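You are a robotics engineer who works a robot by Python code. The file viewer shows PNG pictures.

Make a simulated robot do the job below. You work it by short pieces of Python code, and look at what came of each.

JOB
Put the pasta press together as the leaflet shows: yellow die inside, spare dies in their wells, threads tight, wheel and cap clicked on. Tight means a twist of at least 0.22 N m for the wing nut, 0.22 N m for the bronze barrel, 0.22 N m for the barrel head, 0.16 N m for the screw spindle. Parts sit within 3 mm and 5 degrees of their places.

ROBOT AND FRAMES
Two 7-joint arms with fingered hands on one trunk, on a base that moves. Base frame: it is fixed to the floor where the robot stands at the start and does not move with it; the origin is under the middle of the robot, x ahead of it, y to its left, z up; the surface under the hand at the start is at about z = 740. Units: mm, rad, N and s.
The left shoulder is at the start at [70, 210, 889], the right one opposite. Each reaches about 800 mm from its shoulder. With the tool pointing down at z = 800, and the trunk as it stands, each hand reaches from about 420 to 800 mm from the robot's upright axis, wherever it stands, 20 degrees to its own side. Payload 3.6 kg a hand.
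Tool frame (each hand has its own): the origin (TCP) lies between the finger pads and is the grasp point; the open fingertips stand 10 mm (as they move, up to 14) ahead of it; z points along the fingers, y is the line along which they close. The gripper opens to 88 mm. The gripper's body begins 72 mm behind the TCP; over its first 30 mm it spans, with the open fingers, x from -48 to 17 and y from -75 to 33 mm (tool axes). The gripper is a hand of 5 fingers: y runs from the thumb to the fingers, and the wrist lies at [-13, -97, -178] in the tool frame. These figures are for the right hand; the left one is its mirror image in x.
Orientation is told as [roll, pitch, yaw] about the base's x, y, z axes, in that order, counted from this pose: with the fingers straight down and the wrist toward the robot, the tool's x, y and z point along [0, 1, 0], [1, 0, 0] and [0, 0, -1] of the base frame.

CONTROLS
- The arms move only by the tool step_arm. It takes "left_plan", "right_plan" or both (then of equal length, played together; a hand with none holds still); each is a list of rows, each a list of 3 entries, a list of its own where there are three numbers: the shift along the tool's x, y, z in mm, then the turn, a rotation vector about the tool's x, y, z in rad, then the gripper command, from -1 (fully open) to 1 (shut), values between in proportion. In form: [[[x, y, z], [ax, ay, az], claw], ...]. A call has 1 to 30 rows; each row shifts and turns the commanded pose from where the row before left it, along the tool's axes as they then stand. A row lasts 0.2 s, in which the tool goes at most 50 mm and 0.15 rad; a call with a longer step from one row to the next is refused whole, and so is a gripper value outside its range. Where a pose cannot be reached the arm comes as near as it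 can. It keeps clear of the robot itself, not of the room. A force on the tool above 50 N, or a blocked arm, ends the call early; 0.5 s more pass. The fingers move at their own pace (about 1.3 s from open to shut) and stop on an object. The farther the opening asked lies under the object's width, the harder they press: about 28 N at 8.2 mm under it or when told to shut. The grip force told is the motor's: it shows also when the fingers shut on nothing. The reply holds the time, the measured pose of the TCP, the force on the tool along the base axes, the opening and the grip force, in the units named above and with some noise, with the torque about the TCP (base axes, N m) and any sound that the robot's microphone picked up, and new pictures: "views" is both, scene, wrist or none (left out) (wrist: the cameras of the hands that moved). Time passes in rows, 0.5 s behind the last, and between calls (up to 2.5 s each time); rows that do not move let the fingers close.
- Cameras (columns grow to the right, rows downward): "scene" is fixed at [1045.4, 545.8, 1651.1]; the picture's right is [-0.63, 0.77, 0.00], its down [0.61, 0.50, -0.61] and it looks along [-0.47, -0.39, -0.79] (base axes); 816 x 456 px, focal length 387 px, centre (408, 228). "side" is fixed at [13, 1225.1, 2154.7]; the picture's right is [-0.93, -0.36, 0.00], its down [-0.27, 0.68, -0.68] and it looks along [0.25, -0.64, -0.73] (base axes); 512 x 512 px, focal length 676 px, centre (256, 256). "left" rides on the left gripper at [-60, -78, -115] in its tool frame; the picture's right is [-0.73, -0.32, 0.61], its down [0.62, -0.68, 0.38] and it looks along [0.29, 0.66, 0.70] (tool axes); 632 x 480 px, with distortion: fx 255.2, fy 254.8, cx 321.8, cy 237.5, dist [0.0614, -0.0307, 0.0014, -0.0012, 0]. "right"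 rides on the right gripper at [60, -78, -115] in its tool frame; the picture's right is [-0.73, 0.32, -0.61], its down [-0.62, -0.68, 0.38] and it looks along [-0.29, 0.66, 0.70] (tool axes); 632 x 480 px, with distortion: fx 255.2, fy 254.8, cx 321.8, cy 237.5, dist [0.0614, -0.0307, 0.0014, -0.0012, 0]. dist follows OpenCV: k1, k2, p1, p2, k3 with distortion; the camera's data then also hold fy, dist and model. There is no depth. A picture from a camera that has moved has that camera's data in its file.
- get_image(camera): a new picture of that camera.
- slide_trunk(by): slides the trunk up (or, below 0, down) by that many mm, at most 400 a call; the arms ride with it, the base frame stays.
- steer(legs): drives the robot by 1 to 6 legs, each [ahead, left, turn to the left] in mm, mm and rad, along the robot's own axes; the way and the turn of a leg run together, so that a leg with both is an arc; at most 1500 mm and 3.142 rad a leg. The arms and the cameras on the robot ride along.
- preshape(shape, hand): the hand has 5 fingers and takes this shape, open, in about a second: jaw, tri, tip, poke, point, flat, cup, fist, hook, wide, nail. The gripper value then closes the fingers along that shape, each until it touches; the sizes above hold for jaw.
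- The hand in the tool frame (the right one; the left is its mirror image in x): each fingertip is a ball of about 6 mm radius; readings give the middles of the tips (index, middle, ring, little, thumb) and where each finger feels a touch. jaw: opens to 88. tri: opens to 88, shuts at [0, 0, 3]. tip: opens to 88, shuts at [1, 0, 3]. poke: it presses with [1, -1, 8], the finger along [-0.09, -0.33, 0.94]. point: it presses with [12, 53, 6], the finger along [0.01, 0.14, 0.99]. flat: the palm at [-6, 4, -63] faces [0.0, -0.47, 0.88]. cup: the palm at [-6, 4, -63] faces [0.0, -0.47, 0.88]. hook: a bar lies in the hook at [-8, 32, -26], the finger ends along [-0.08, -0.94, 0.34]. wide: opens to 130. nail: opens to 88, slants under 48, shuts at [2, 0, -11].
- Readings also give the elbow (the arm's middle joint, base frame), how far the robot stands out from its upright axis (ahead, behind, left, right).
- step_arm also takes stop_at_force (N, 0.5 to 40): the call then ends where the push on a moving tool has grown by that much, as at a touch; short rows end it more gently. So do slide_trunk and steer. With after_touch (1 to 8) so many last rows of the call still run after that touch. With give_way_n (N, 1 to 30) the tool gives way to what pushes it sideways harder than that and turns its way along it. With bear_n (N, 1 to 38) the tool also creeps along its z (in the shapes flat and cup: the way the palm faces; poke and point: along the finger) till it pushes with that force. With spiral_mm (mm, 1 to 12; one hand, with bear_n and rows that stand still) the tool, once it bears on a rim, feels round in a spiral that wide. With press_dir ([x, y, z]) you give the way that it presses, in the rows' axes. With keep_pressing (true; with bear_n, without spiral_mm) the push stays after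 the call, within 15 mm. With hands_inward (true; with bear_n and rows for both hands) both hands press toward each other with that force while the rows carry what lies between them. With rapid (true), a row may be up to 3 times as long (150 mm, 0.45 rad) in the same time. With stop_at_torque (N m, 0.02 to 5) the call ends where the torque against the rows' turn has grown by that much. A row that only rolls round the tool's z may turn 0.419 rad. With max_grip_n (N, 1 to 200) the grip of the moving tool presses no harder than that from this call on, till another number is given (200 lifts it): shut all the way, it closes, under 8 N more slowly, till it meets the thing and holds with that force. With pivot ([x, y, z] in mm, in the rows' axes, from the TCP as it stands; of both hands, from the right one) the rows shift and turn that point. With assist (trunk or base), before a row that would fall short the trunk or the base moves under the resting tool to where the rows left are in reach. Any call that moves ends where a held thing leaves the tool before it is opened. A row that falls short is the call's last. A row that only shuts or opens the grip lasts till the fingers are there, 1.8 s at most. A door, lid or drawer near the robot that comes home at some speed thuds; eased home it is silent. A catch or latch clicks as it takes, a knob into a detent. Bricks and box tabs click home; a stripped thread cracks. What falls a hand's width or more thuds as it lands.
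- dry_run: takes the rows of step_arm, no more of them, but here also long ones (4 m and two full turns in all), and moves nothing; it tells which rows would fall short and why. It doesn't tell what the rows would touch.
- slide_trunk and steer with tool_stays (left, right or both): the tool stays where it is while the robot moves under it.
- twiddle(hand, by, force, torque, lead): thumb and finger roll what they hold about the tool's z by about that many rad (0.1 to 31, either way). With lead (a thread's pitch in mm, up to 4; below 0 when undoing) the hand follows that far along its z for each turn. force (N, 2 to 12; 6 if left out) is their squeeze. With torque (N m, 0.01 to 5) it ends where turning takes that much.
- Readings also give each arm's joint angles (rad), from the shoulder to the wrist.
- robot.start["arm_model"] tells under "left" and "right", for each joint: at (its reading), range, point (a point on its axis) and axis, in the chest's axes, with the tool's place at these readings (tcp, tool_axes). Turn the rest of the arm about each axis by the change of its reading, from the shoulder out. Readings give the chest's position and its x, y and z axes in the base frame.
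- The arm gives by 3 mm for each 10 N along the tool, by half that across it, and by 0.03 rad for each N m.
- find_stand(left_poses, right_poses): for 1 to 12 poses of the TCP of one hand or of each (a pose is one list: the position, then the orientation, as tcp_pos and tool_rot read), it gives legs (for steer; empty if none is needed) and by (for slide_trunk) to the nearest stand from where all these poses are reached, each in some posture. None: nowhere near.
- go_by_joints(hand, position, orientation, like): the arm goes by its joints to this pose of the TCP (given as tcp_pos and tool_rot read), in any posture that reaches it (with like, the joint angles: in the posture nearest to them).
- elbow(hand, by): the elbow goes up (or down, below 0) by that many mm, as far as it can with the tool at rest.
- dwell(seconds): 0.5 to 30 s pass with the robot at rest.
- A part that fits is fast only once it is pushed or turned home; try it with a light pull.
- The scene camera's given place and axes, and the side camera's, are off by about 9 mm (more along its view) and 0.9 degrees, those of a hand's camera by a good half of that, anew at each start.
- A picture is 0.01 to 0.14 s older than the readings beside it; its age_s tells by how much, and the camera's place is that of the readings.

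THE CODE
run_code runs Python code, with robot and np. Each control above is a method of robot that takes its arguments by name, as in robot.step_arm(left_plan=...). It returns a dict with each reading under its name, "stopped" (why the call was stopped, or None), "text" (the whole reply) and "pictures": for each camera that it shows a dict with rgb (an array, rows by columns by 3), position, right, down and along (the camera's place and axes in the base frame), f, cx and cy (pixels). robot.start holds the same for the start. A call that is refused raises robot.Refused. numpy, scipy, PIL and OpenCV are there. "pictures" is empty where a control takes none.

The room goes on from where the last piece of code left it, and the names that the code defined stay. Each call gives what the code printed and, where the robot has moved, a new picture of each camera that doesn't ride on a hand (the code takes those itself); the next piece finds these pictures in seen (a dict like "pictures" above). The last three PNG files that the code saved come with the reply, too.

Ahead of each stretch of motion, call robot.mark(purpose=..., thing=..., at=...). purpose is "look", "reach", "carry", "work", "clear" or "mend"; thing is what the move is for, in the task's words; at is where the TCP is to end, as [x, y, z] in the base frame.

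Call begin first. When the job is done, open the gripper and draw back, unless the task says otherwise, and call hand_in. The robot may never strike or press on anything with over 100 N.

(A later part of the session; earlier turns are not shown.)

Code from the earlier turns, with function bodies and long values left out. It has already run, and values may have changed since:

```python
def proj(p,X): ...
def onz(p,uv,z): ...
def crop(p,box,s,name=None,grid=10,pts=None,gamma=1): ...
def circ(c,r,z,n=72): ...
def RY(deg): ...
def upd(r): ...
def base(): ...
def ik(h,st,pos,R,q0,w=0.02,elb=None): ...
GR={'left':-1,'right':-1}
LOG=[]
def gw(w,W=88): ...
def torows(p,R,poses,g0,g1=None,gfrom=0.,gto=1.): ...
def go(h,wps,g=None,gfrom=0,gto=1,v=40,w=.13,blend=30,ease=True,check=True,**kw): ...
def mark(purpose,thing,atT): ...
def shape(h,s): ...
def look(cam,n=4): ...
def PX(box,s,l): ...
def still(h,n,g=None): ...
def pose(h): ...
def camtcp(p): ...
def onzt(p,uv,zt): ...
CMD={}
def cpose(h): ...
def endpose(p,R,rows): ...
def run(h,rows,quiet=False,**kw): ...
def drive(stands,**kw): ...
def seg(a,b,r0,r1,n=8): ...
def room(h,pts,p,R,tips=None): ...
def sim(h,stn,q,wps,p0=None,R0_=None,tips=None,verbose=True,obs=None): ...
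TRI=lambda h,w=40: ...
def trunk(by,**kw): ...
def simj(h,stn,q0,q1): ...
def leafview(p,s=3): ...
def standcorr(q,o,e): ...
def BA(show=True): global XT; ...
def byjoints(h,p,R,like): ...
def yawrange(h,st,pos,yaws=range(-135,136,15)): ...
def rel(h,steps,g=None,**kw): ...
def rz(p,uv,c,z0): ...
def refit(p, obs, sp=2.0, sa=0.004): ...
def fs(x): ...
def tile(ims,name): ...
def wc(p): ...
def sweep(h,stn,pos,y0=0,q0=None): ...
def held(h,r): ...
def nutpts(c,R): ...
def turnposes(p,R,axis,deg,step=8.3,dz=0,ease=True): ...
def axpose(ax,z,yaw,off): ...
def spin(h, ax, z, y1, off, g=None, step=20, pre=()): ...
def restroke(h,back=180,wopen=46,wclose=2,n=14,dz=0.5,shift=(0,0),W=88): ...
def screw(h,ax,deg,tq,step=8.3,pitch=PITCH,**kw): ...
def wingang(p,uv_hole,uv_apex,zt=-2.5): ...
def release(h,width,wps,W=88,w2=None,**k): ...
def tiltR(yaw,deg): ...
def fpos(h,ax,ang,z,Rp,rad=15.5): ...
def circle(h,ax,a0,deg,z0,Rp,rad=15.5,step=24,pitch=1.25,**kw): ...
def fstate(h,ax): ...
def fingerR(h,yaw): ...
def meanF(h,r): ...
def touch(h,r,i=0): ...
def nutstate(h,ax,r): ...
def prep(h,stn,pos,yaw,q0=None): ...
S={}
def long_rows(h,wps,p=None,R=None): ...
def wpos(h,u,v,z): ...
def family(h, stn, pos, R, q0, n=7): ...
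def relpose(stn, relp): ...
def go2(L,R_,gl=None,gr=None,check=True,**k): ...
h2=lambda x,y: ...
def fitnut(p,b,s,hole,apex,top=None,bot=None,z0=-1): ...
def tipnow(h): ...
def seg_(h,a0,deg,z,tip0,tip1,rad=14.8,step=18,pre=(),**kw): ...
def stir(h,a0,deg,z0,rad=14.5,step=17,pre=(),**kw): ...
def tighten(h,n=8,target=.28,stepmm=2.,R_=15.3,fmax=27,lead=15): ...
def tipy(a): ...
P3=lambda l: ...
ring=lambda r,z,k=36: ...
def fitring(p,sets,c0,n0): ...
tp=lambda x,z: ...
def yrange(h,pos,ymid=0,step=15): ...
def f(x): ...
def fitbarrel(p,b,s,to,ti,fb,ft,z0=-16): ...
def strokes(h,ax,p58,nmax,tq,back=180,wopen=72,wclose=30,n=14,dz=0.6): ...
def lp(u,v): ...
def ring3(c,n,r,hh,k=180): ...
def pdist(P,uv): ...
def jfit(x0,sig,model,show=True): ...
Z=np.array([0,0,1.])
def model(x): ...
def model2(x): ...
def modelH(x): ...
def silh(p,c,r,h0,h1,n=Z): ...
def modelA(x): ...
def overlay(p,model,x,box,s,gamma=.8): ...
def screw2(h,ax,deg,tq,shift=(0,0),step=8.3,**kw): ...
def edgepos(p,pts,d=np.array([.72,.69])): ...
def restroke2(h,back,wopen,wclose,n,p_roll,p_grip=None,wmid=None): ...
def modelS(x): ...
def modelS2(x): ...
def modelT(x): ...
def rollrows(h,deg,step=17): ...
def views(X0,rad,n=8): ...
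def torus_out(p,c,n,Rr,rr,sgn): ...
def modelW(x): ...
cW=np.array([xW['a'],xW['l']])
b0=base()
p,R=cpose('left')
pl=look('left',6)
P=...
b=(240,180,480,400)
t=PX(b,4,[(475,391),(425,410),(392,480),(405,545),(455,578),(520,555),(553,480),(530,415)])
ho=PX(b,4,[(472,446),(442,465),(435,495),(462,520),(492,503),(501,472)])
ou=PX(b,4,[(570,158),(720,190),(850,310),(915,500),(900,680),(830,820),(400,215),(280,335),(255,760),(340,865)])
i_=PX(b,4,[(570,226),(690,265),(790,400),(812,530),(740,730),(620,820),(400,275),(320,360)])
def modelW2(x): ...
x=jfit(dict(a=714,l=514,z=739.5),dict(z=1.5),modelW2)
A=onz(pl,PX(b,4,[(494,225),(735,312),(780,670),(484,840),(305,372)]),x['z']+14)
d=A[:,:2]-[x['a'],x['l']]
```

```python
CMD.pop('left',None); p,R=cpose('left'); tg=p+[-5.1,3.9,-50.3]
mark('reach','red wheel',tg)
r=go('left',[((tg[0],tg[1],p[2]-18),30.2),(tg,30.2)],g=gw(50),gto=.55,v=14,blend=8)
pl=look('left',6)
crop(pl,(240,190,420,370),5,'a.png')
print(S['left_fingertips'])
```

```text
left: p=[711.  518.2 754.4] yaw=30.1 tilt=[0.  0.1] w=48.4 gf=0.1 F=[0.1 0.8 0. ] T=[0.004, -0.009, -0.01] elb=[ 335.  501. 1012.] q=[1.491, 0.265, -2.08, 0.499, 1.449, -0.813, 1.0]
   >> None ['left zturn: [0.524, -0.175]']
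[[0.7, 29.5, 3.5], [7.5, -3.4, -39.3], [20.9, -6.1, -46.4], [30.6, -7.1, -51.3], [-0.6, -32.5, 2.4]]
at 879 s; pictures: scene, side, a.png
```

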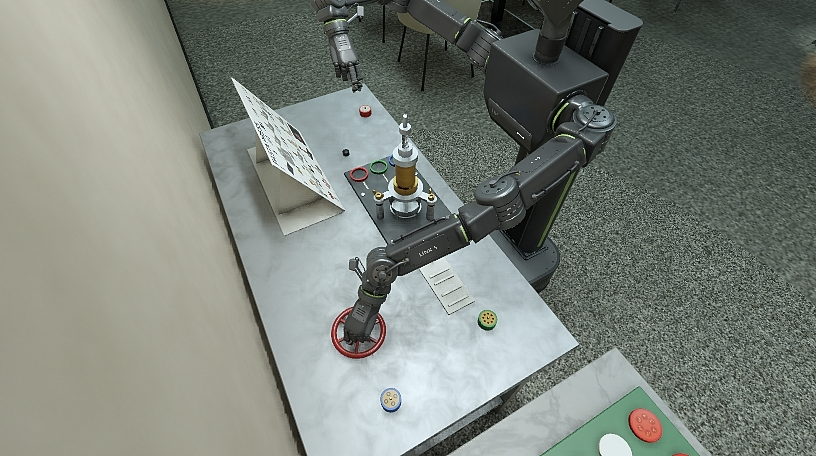

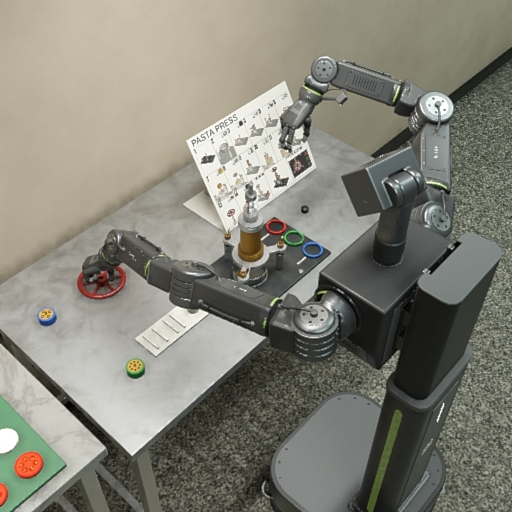

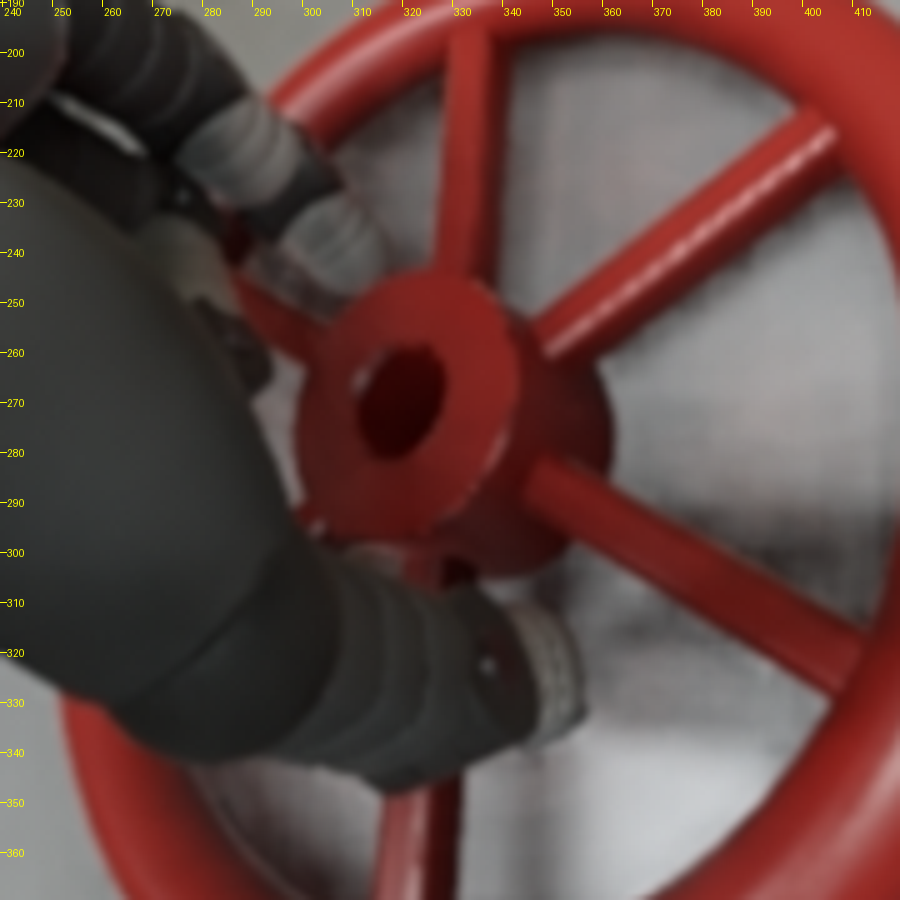

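```python
b=(240,190,420,370)
t=PX(b,5,[(430,268),(375,285),(320,345),(295,430),(305,500),(400,540),(470,490),(520,390),(495,295)])
ho=PX(b,5,[(415,342),(378,360),(356,410),(385,457),(425,440),(447,385)])
bo=PX(b,5,[(603,380),(615,440),(595,505),(540,565),(490,580)])
def modelW3(x):
    cc=np.array([x['a'],x['l'],x['z']]); q=pl
    return [(q,t,ring3(cc,Z,16.16,20.6)),(q,ho,ring3(cc,Z,6.47,20.6)),(q,bo,ring3(cc,Z,16.16,0))]
x=jfit(dict(a=712.5,l=516,z=738.7),dict(z=.5),modelW3)
pc,Rc=camtcp(pl); print((np.array([x['a'],x['l'],x['z']+20.6])-pc)@Rc)
for uv in PX(b,5,[(345,255),(535,668)]): print(onzt(pl,uv,3)[1].round(1))
```

```text
a=712.41±0.17  l=516.49±0.31  z=737.07±0.42 | rms px 0.37
[-2.    0.99 -3.49]
[ 0.9 30.3  3. ]
[ -1.6 -31.    3. ]
at 879 s; pictures: none, as the robot has not moved
```

```python
p,R=cpose('left')
rows=torows(p,R,[(p+[.7,-1.2,0],R)],GR['left'])+still('left',2,gw(12))
r=run('left',rows,max_grip_n=24); print(S['left_fingertips'])
pl=look('left',6); pW0=pl
crop(pl,(240,190,420,370),5,'a.png')
```

```text
left: p=[709.4 516.5 754.3] yaw=30.2 tilt=[0.1 0.1] w=28.3 gf=10.8 F=[ 0.3 -0.6  0.2] T=[0.005, -0.041, 0.01] elb=[ 337.  504. 1016.] q=[1.494, 0.271, -2.086, 0.517, 1.44, -0.813, 1.018]
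   >> None ['left_mean force: [-0.32, -0.14, 0.04]', 'left_touch: [[-0.9, 15.0, 3.5], -, -, -, [0.1, -17.0, 1.9]]', 'left zturn: [0.524, -0.175]']
[[0.5, 19.0, 2.9], [6.9, -1.9, -48.6], [21.1, -4.9, -53.9], [31.0, -4.7, -58.9], [0.0, -20.6, 2.1]]
at 881 s; pictures: scene, side, a.png
```

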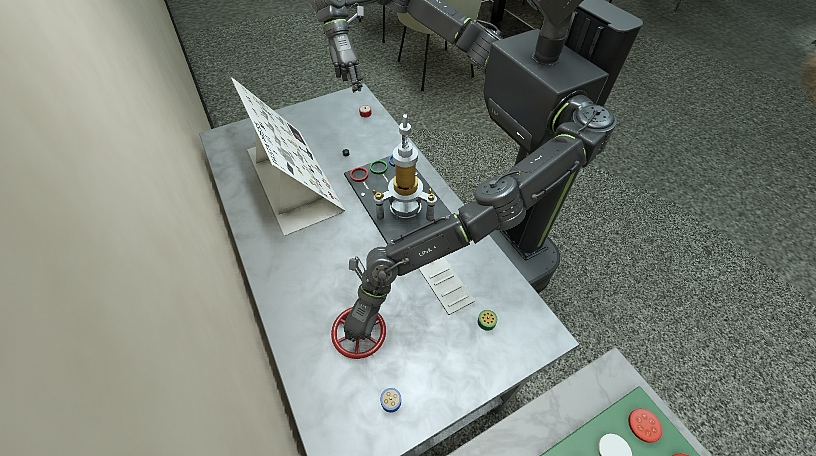

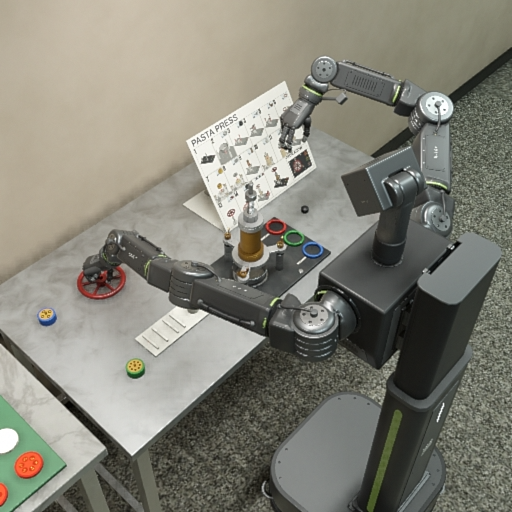

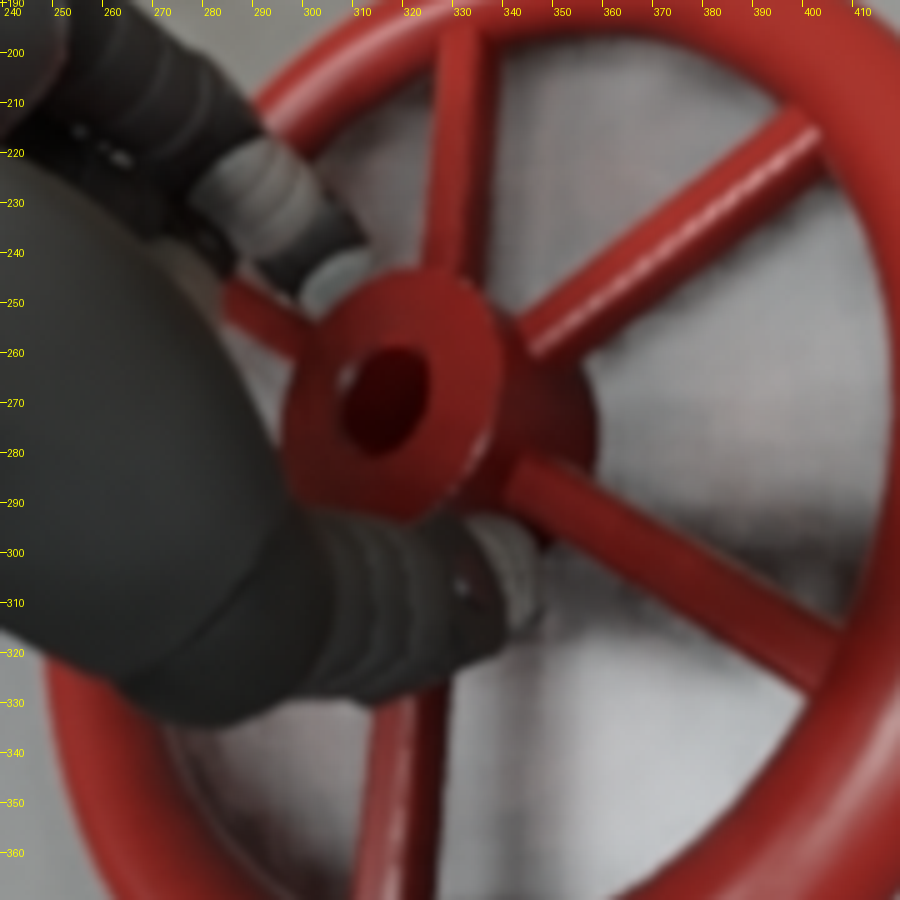

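```python
mark('carry','red wheel',[423.5,219,1066])
r=rel('left',[(0,0,0),(0,0,3),(0,0,10),(-2,-1,22),(-5,-3,34)]); print(S['left_fingertips'])
pl=look('left',6)
tile([crop(q,(230,160,450,400),3,grid=20) for q in (pW0,pl)],'a.png')
```

```text
left: p=[704.  512.  788.1] yaw=30.2 tilt=[0.  0.1] w=25.1 gf=24.2 F=[ 0.5  0.7 -2.3] T=[-0.011, 0.028, -0.02] elb=[ 333.  524. 1046.] q=[1.6, 0.351, -2.096, 0.719, 1.384, -0.878, 1.115]
   >> None ['left_touch: [[-0.7, 14.8, 2.3], -, -, -, [0.1, -17.1, 2.4]]', 'left zturn: [0.873, -0.349]']
[[-0.4, 17.2, 1.9], [6.9, -1.9, -48.6], [21.2, -3.5, -54.9], [30.9, -5.3, -59.4], [-0.4, -20.0, 2.3]]
at 883 s; pictures: scene, side, a.png
```

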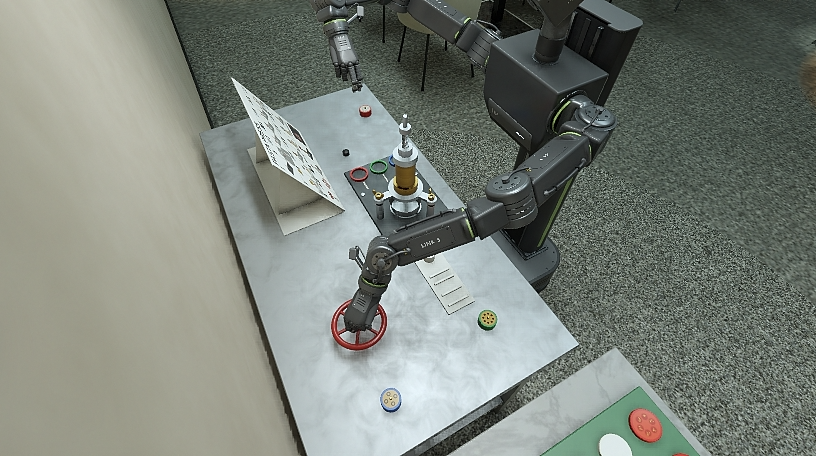

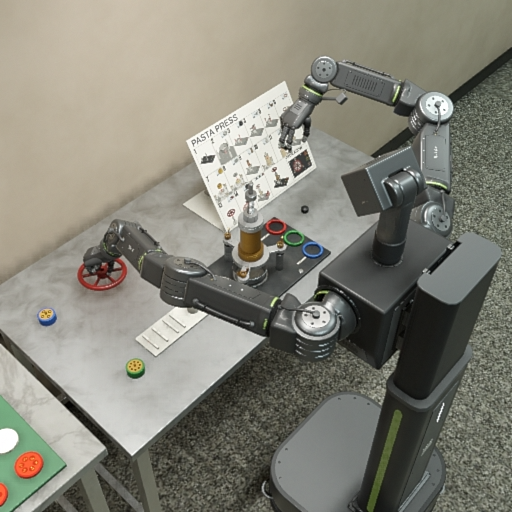

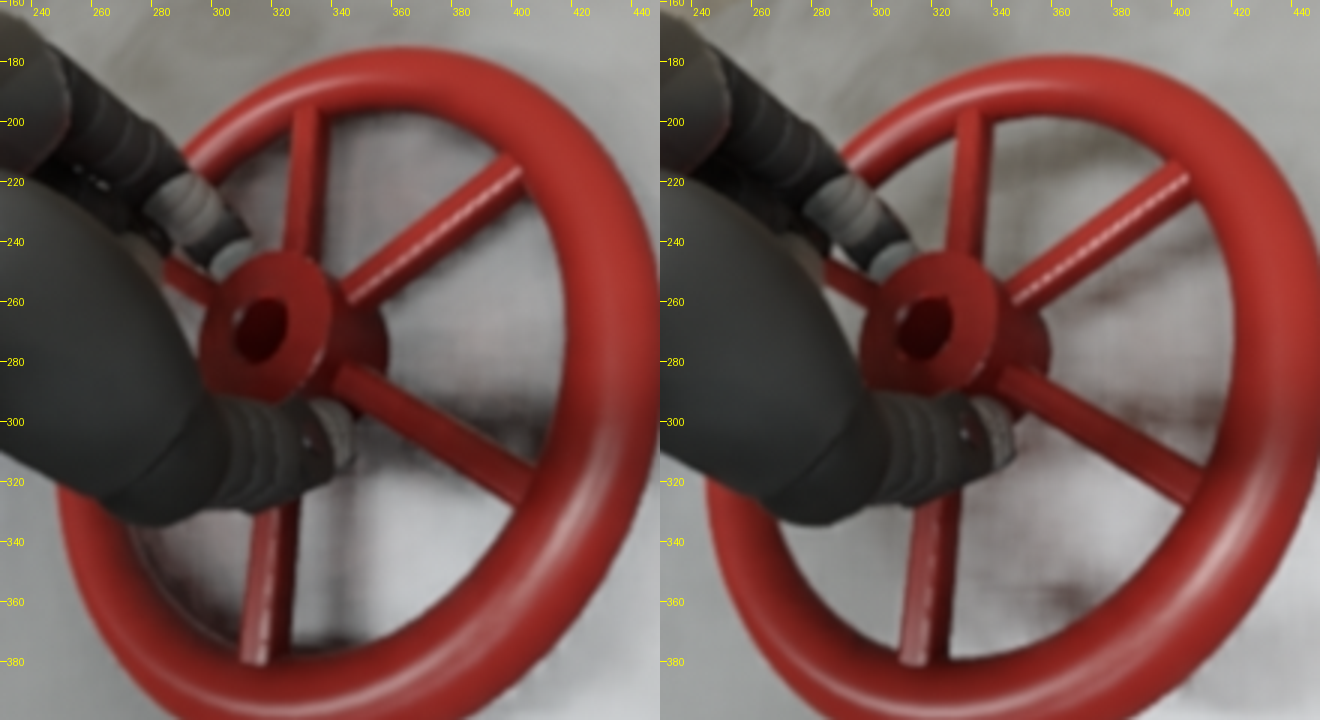

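```python
r=go('left',[((640,465,970),15),((510,330,1128),-15),((423,218.5,1124),-32),((423,218.5,1110),-32)],blend=45,v=36,w=.1)
pl=look('left',8); pr=look('right',8)
crop(pl,(285,230,405,350),8,'a.png',gamma=.7)
u=proj(pr,[424,220,1088])[0].astype(int); print(u); bR=(u[0]-60,u[1]-55,u[0]+60,u[1]+55); crop(pr,bR,8,'b.png',gamma=.7)
```

```text
left: p=[ 420.4  219.8 1111.4] yaw=-31.8 tilt=[-0. -0.] w=24.0 gf=23.7 F=[-1.1  0.2 -2.3] T=[0.05, 0.009, 0.01] elb=[ 236.  552. 1262.] q=[2.395, 0.45, -1.761, 1.787, 1.873, -1.133, 0.808]
   >> None ['left_touch: [[0.3, 15.1, 2.4], -, -, -, [1.2, -17.4, 2.2]]', 'left zturn: [1.396, -1.396]']
[360  69]
at 888 s; pictures: scene, side, a.png, b.png
```

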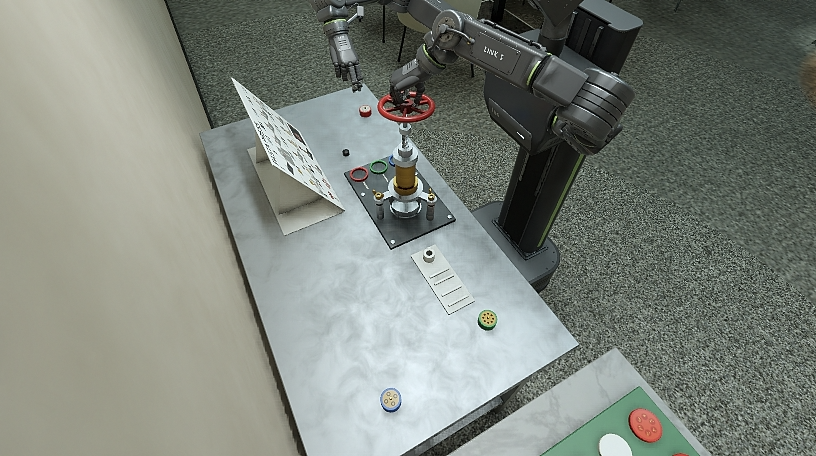

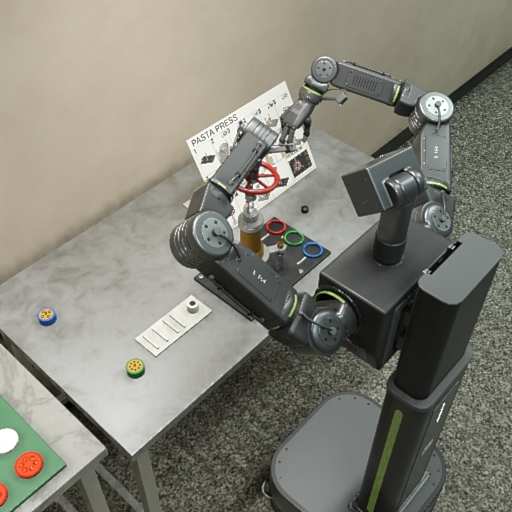

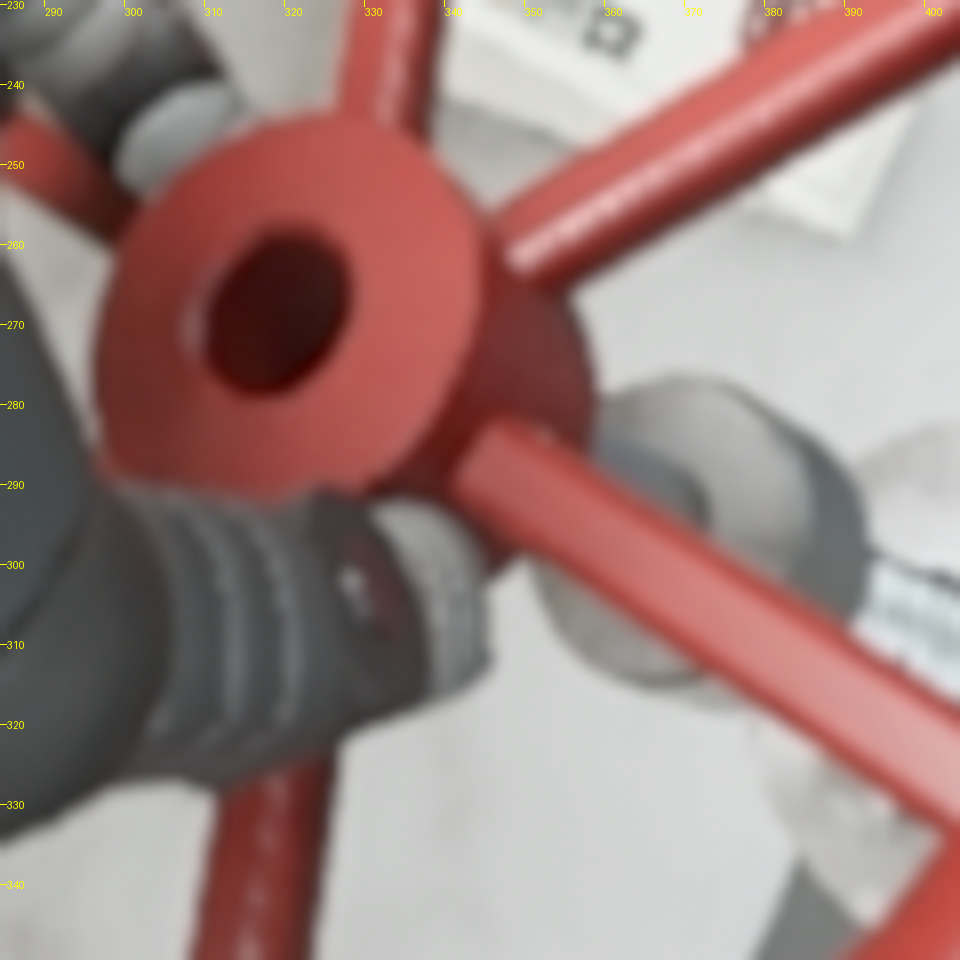

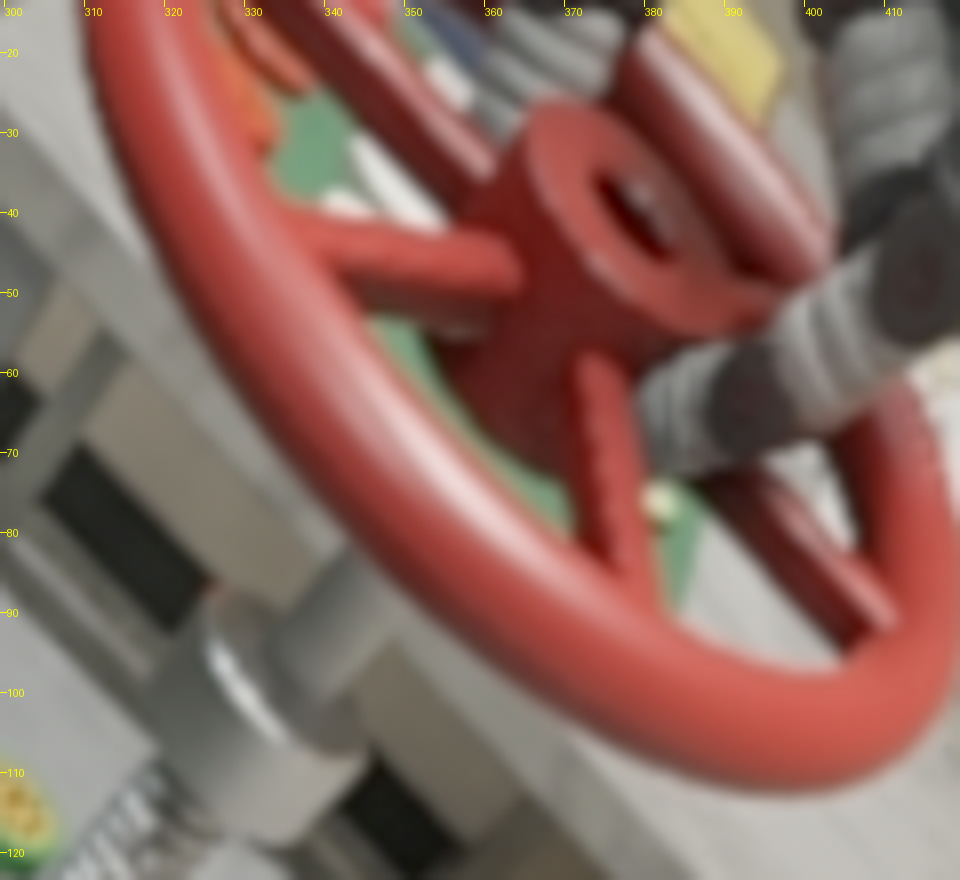

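```python
crop(pl,(235,165,475,425),4,'a.png',gamma=.8,grid=20)
prB_=LOG[[i for i,p in enumerate(LOG) if abs(p['t']-867)<1.5][-1]]
crop(pr,(280,60,370,150),10,'b.png',gamma=.7)
```

```text
at 888 s; pictures: a.png, b.png
```

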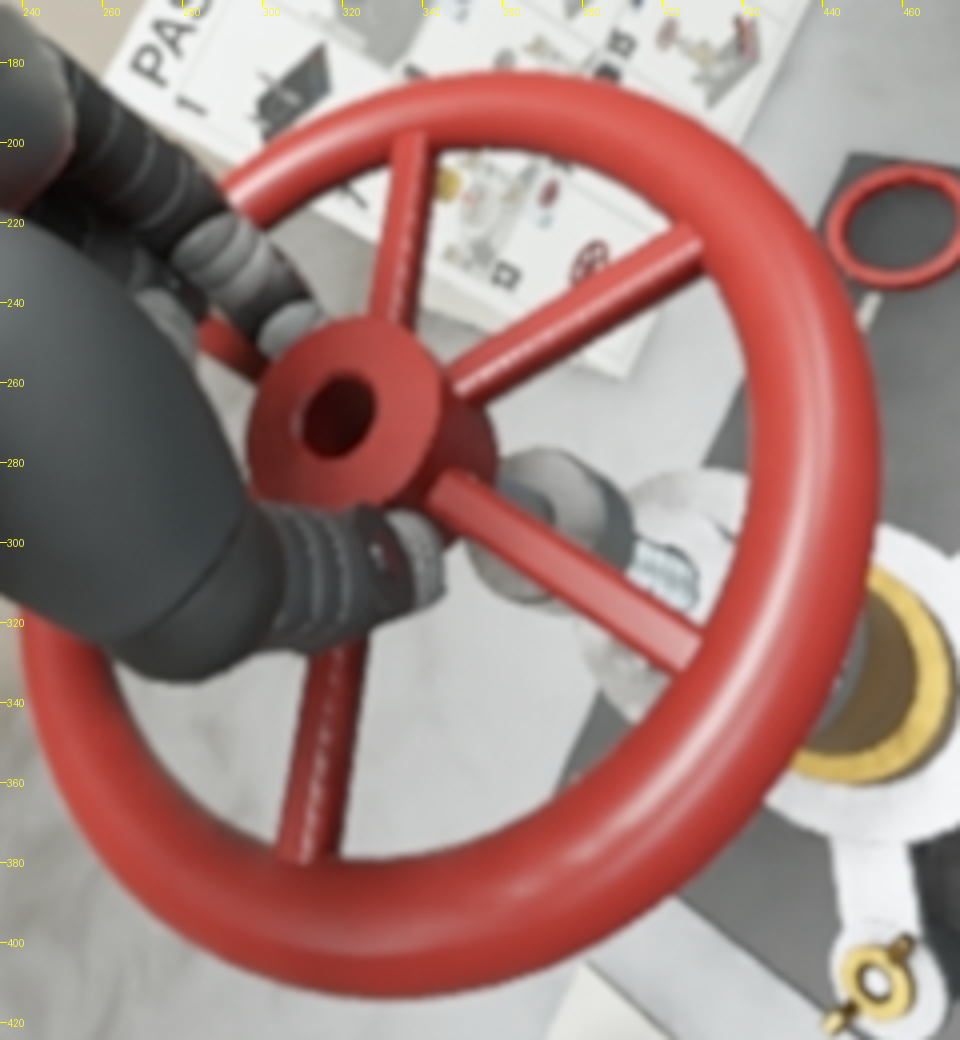

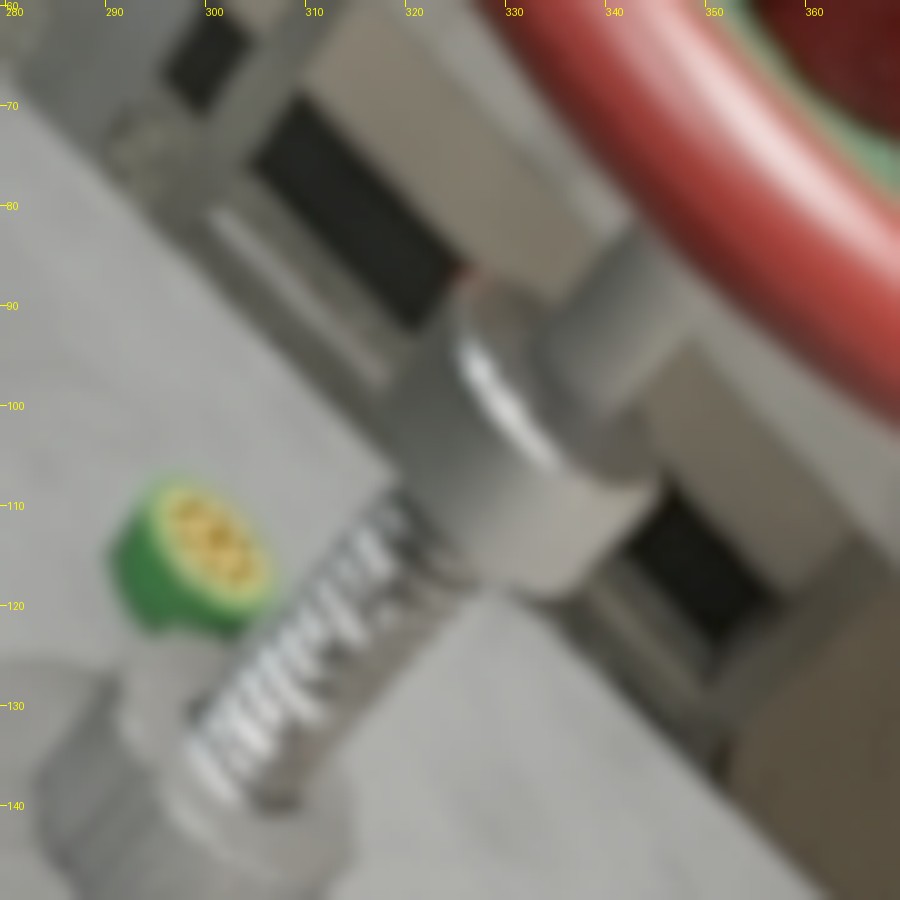

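```python
b1=(285,230,405,350); b2=(235,165,475,425); b3=(280,60,370,150)
WL_top=PX(b1,8,[(320,113),(220,145),(130,235),(92,360),(105,450),(400,460),(460,370),(484,270),(450,175),(400,130)])
WL_hole=PX(b1,8,[(295,222),(235,250),(197,330),(225,385),(270,400),(330,360),(355,290),(335,238)])
WL_bot=PX(b1,8,[(580,320),(598,400),(590,450),(510,560)])
WL_out=PX(b2,4,[(520,70),(680,118),(820,250),(882,460),(850,640),(730,850),(580,960),(400,1000),(220,950),(70,800),(20,640),(240,168),(380,92)])
WL_in=PX(b2,4,[(500,148),(640,195),(735,320),(748,480),(650,715),(560,805),(420,858),(220,815),(120,690),(300,185)])
SL_ct=PX(b1,8,[(620,392),(690,374),(760,400),(805,470),(810,540),(700,678),(640,688),(570,655),(535,580)])
SL_cb=PX(b1,8,[(840,470),(868,540),(858,610)])
SL_pb=PX(b1,8,[(700,485),(710,515)])
SL_ft=PX(b2,4,[(900,590),(945,660),(935,735),(870,782),(810,775)])
WR_top=PX(bR,8,[(560,98),(525,130),(535,195),(590,275),(660,325),(720,338),(770,310),(700,200),(630,125)])
WR_hole=PX(bR,8,[(595,172),(605,215),(645,255),(680,258),(665,210),(625,172)])
WR_bot=PX(bR,8,[(420,330),(450,395),(500,450),(560,485)])
WR_out=PX(bR,8,[(85,50),(120,190),(220,380),(360,560),(540,710),(700,785),(800,798),(900,765),(955,650),(945,480)])
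WR_in=PX(bR,8,[(215,50),(270,190),(410,370),(540,510),(700,640),(810,675),(890,600)])
SR_ct=PX(b3,10,[(470,285),(462,340),(495,400),(550,460),(620,490),(660,475)])
SR_cb=PX(b3,10,[(382,410),(400,475),(470,565),(545,600)])
SR_pin=PX(b3,10,[(565,295),(620,228),(630,400),(675,345)])
def modelWS(x):
    cs=np.array([x['sa'],x['sl'],x['sz']]); cw=cs+[x['da'],x['dl'],31.07+x['gap']]; n=np.array([np.tan(np.radians(x['ta'])),np.tan(np.radians(x['tl'])),1]); n/=np.linalg.norm(n); o=np.array([x['oa'],x['ol'],x['oz']])
    m=[]
    for q,oo,t,ho,bo,ou,i_,ct,cb in((pl,0*o,WL_top,WL_hole,WL_bot,WL_out,WL_in,SL_ct,SL_cb),(pr,o,WR_top,WR_hole,WR_bot,WR_out,WR_in,SR_ct,SR_cb)):
        c=cw+oo
        m+=[(q,t,ring3(c,n,16.1,x['h'])),(q,ho,ring3(c,n,6.45,x['h'])),(q,bo,ring3(c,n,16.1,0)),(q,ou,torus_out(q,c+n*x['h']/2,n,x['R'],x['r'],1)),(q,i_,torus_out(q,c+n*x['h']/2,n,x['R'],x['r'],-1)),(q,ct,ring3(cs+oo,Z,15,0)),(q,cb,ring3(cs+oo,Z,15,-14.9))]
    m+=[(pl,SL_pb,ring3(cs,Z,5.9,0)),(pr,SR_pin,silh(pr,cs+o,5.9,0,31))]
    return m
x=jfit(dict(sa=424,sl=219,sz=1047,da=0,dl=0,gap=16,ta=0,tl=0,oa=0,ol=0,oz=3,h=20.6,R=60.66,r=6.42),dict(sz=2,oa=4,ol=4,oz=4,h=.5,R=.3,r=.2),modelWS)
tile([overlay(pl,modelWS,x,b1,6,.8),overlay(pr,modelWS,x,bR,6)],'a.png')
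```

```text
sa=426.14±0.34  sl=219.58±0.13  sz=1047.72±0.60  da=-2.92±0.20  dl=0.12±0.15  gap=14.86±0.30  ta=-4.31±0.19  tl=-6.82±0.15  oa=-1.80±0.27  ol=4.57±1.21  oz=1.07±0.35  h=21.03±0.21  R=60.90±0.18  r=6.54±0.05 | rms px 0.97
at 888 s; pictures: a.png
```

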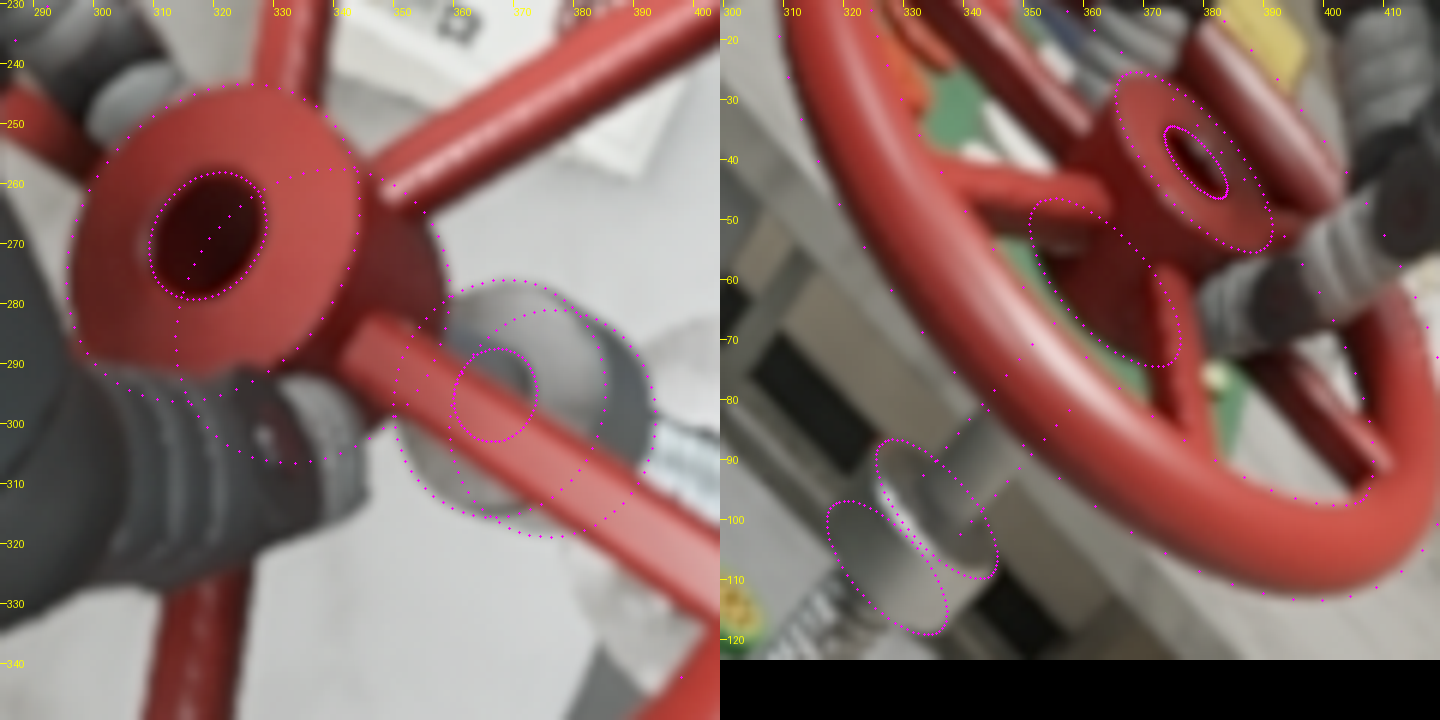

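```python
plW1,prW1=pl,pr
CMD.pop('left',None)
r=rel('left',[(1.5,0,-3),(2.9,-.1,-8),(2.9,-.1,-11.5)])
pl=look('left',8); pr=look('right',8)
crop(pl,b1,8,'a.png',gamma=.7); crop(pr,bR,8,'b.png',gamma=.7); crop(pl,b2,4,'c.png',gamma=.8,grid=20,pts=np.r_[WL_out,WL_in])
```

```text
left: p=[ 423.7  217.8 1099.7] yaw=-32.4 tilt=[-0.2  0.1] w=24.0 gf=23.6 F=[-0.3  1.1 -1.5] T=[0.017, -0.015, 0.01] elb=[ 241.  552. 1253.] q=[2.372, 0.449, -1.77, 1.801, 1.848, -1.112, 0.813]
   >> None ['left_touch: [[-0.4, 15.6, 1.9], -, -, -, [-0.1, -16.8, 1.7]]', 'left zturn: [1.396, -1.396]']
at 889 s; pictures: scene, side, a.png, b.png, c.png
```

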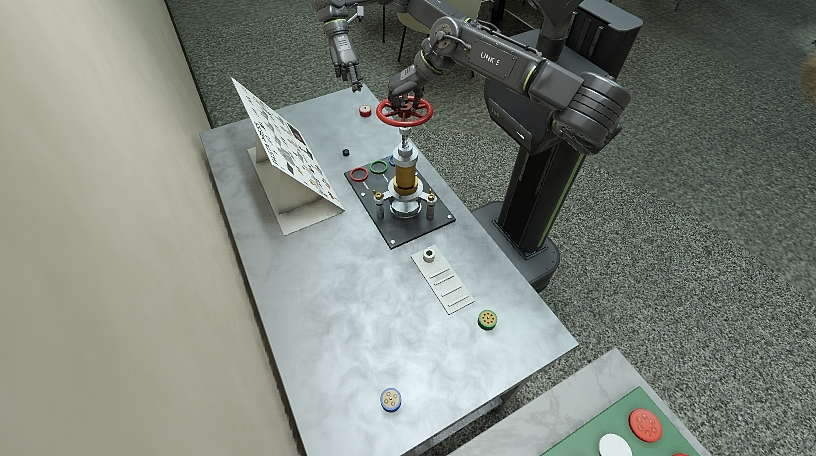

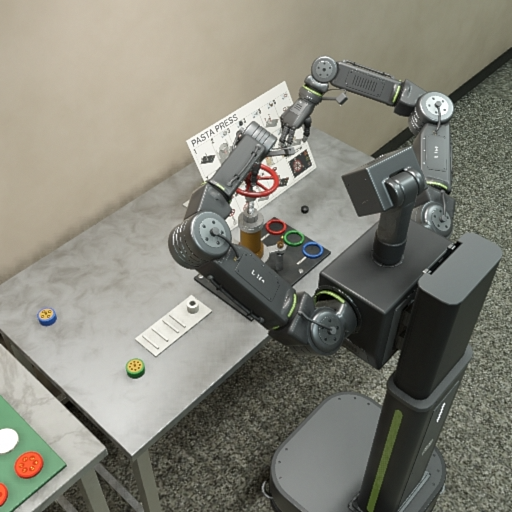

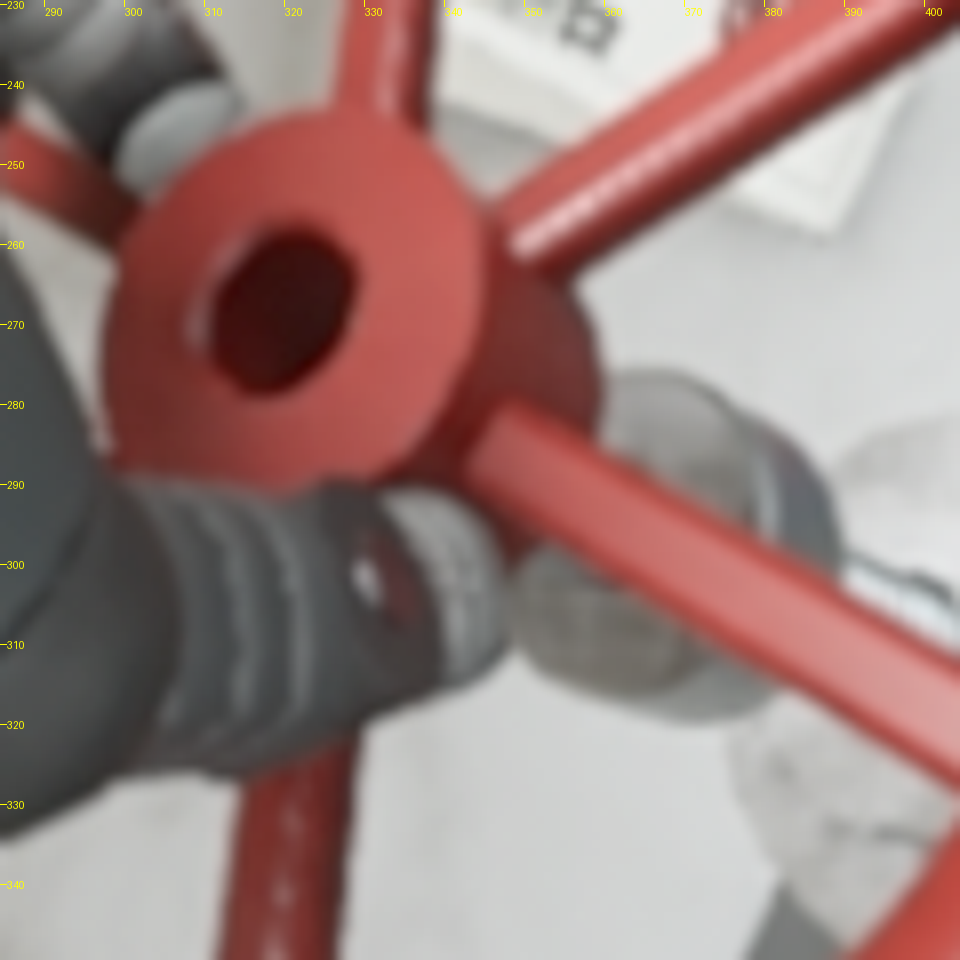

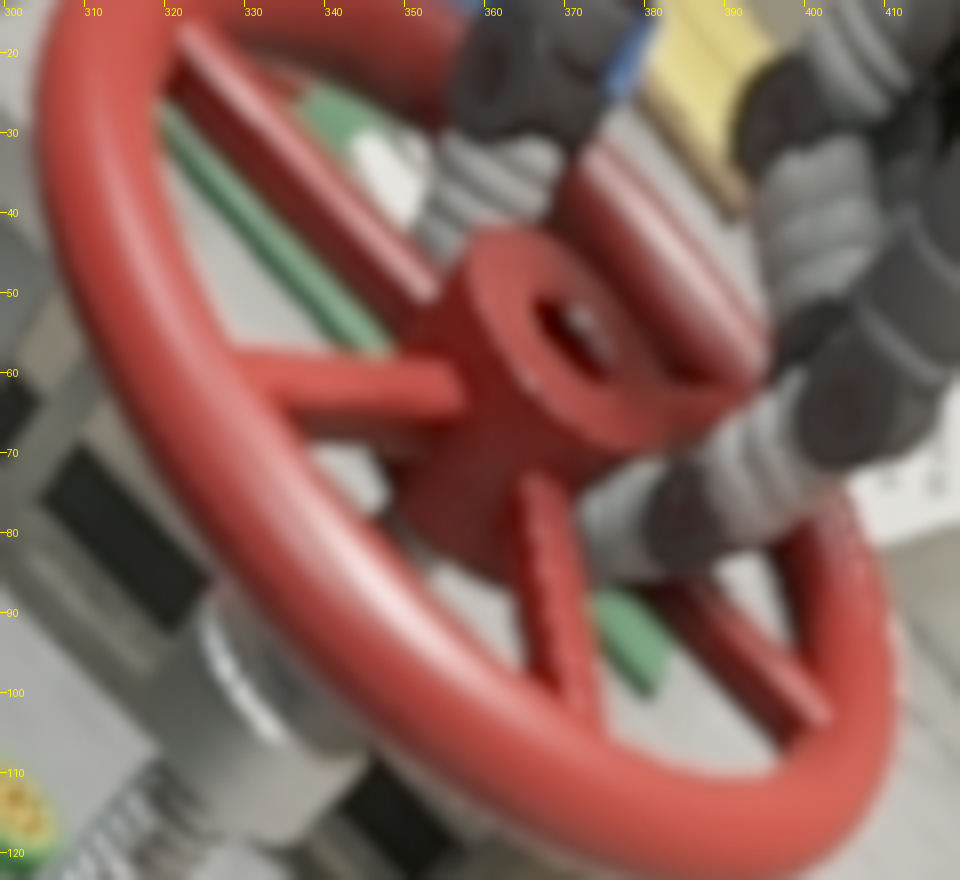

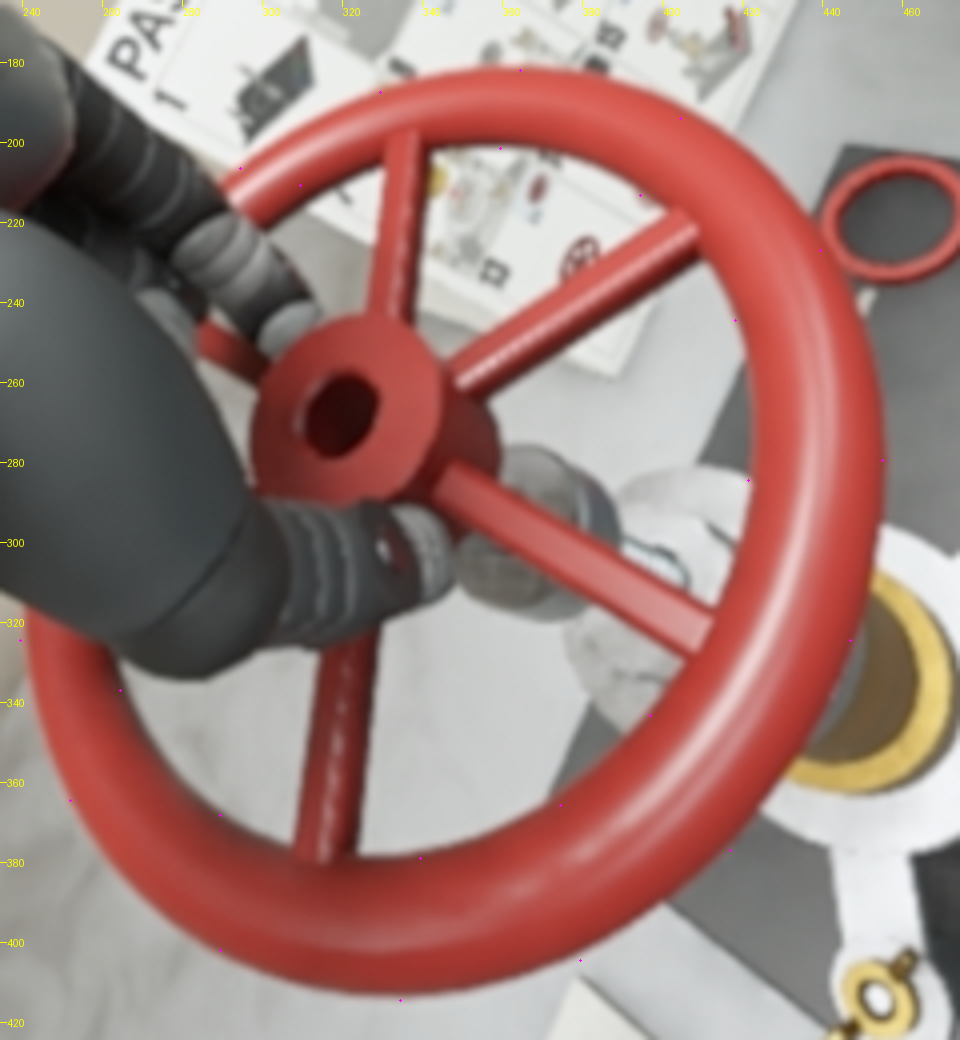

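```python
WL_top=PX(b1,8,[(325,106),(225,140),(135,232),(99,360),(108,440),(405,455),(463,365),(486,265),(452,170),(402,124)])
WL_hole=PX(b1,8,[(298,220),(238,248),(200,328),(228,383),(272,398),(334,358),(360,288),(339,236)])
WL_bot=PX(b1,8,[(585,310),(604,385),(600,435),(520,555)])
WL_out=PX(b2,4,[(520,66),(685,113),(826,248),(885,460),(853,640),(732,848),(580,957),(400,996),(224,946),(76,797),(26,640),(240,166),(380,88)])
WL_in=PX(b2,4,[(500,144),(643,191),(739,318),(751,480),(652,714),(560,803),(420,855),(224,812),(125,688),(300,183)])
SL_ct=PX(b1,8,[(610,370),(660,368),(720,395),(760,450),(770,520),(650,693),(580,690),(530,660),(508,600)])
SL_cb=PX(b1,8,[(800,445),(835,505),(842,565),(760,702),(690,722)])
SL_pb=np.zeros((0,2))
WR_top=PX(bR,8,[(505,226),(468,255),(478,320),(530,395),(595,445),(650,457),(700,430),(635,320),(570,250)])
WR_hole=PX(bR,8,[(535,300),(545,340),(582,375),(618,378),(602,332),(563,297)])
WR_bot=PX(bR,8,[(368,455),(395,515),(440,560),(505,590)])
WR_out=PX(bR,8,[(33,100),(55,260),(150,480),(300,670),(480,815),(850,820),(897,680),(880,570)])
WR_in=PX(bR,8,[(160,130),(205,300),(340,480),(480,640),(640,755),(740,780),(815,740)])
def modelWS2(x):
    m=modelWS(x); return [t for t in m if len(t[1])]
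x=jfit(dict(sa=426,sl=219,sz=1047.7,da=0,dl=0,gap=3,ta=-4,tl=-6,oa=0,ol=2,oz=1,h=20.8,R=60.8,r=6.5),dict(sz=2,oa=4,ol=4,oz=4,h=.5,R=.3,r=.2),modelWS2)
tile([overlay(pl,modelWS2,x,b1,6,.8),overlay(pr,modelWS2,x,bR,6)],'a.png')
```

```text
sa=426.48±0.31  sl=218.53±0.11  sz=1047.14±0.60  da=0.39±0.19  dl=-1.73±0.12  gap=2.44±0.30  ta=-4.03±0.19  tl=-6.14±0.15  oa=-1.88±0.26  ol=7.29±1.36  oz=0.94±0.40  h=21.45±0.24  R=61.17±0.19  r=6.59±0.05 | rms px 0.92
at 889 s; pictures: a.png
```

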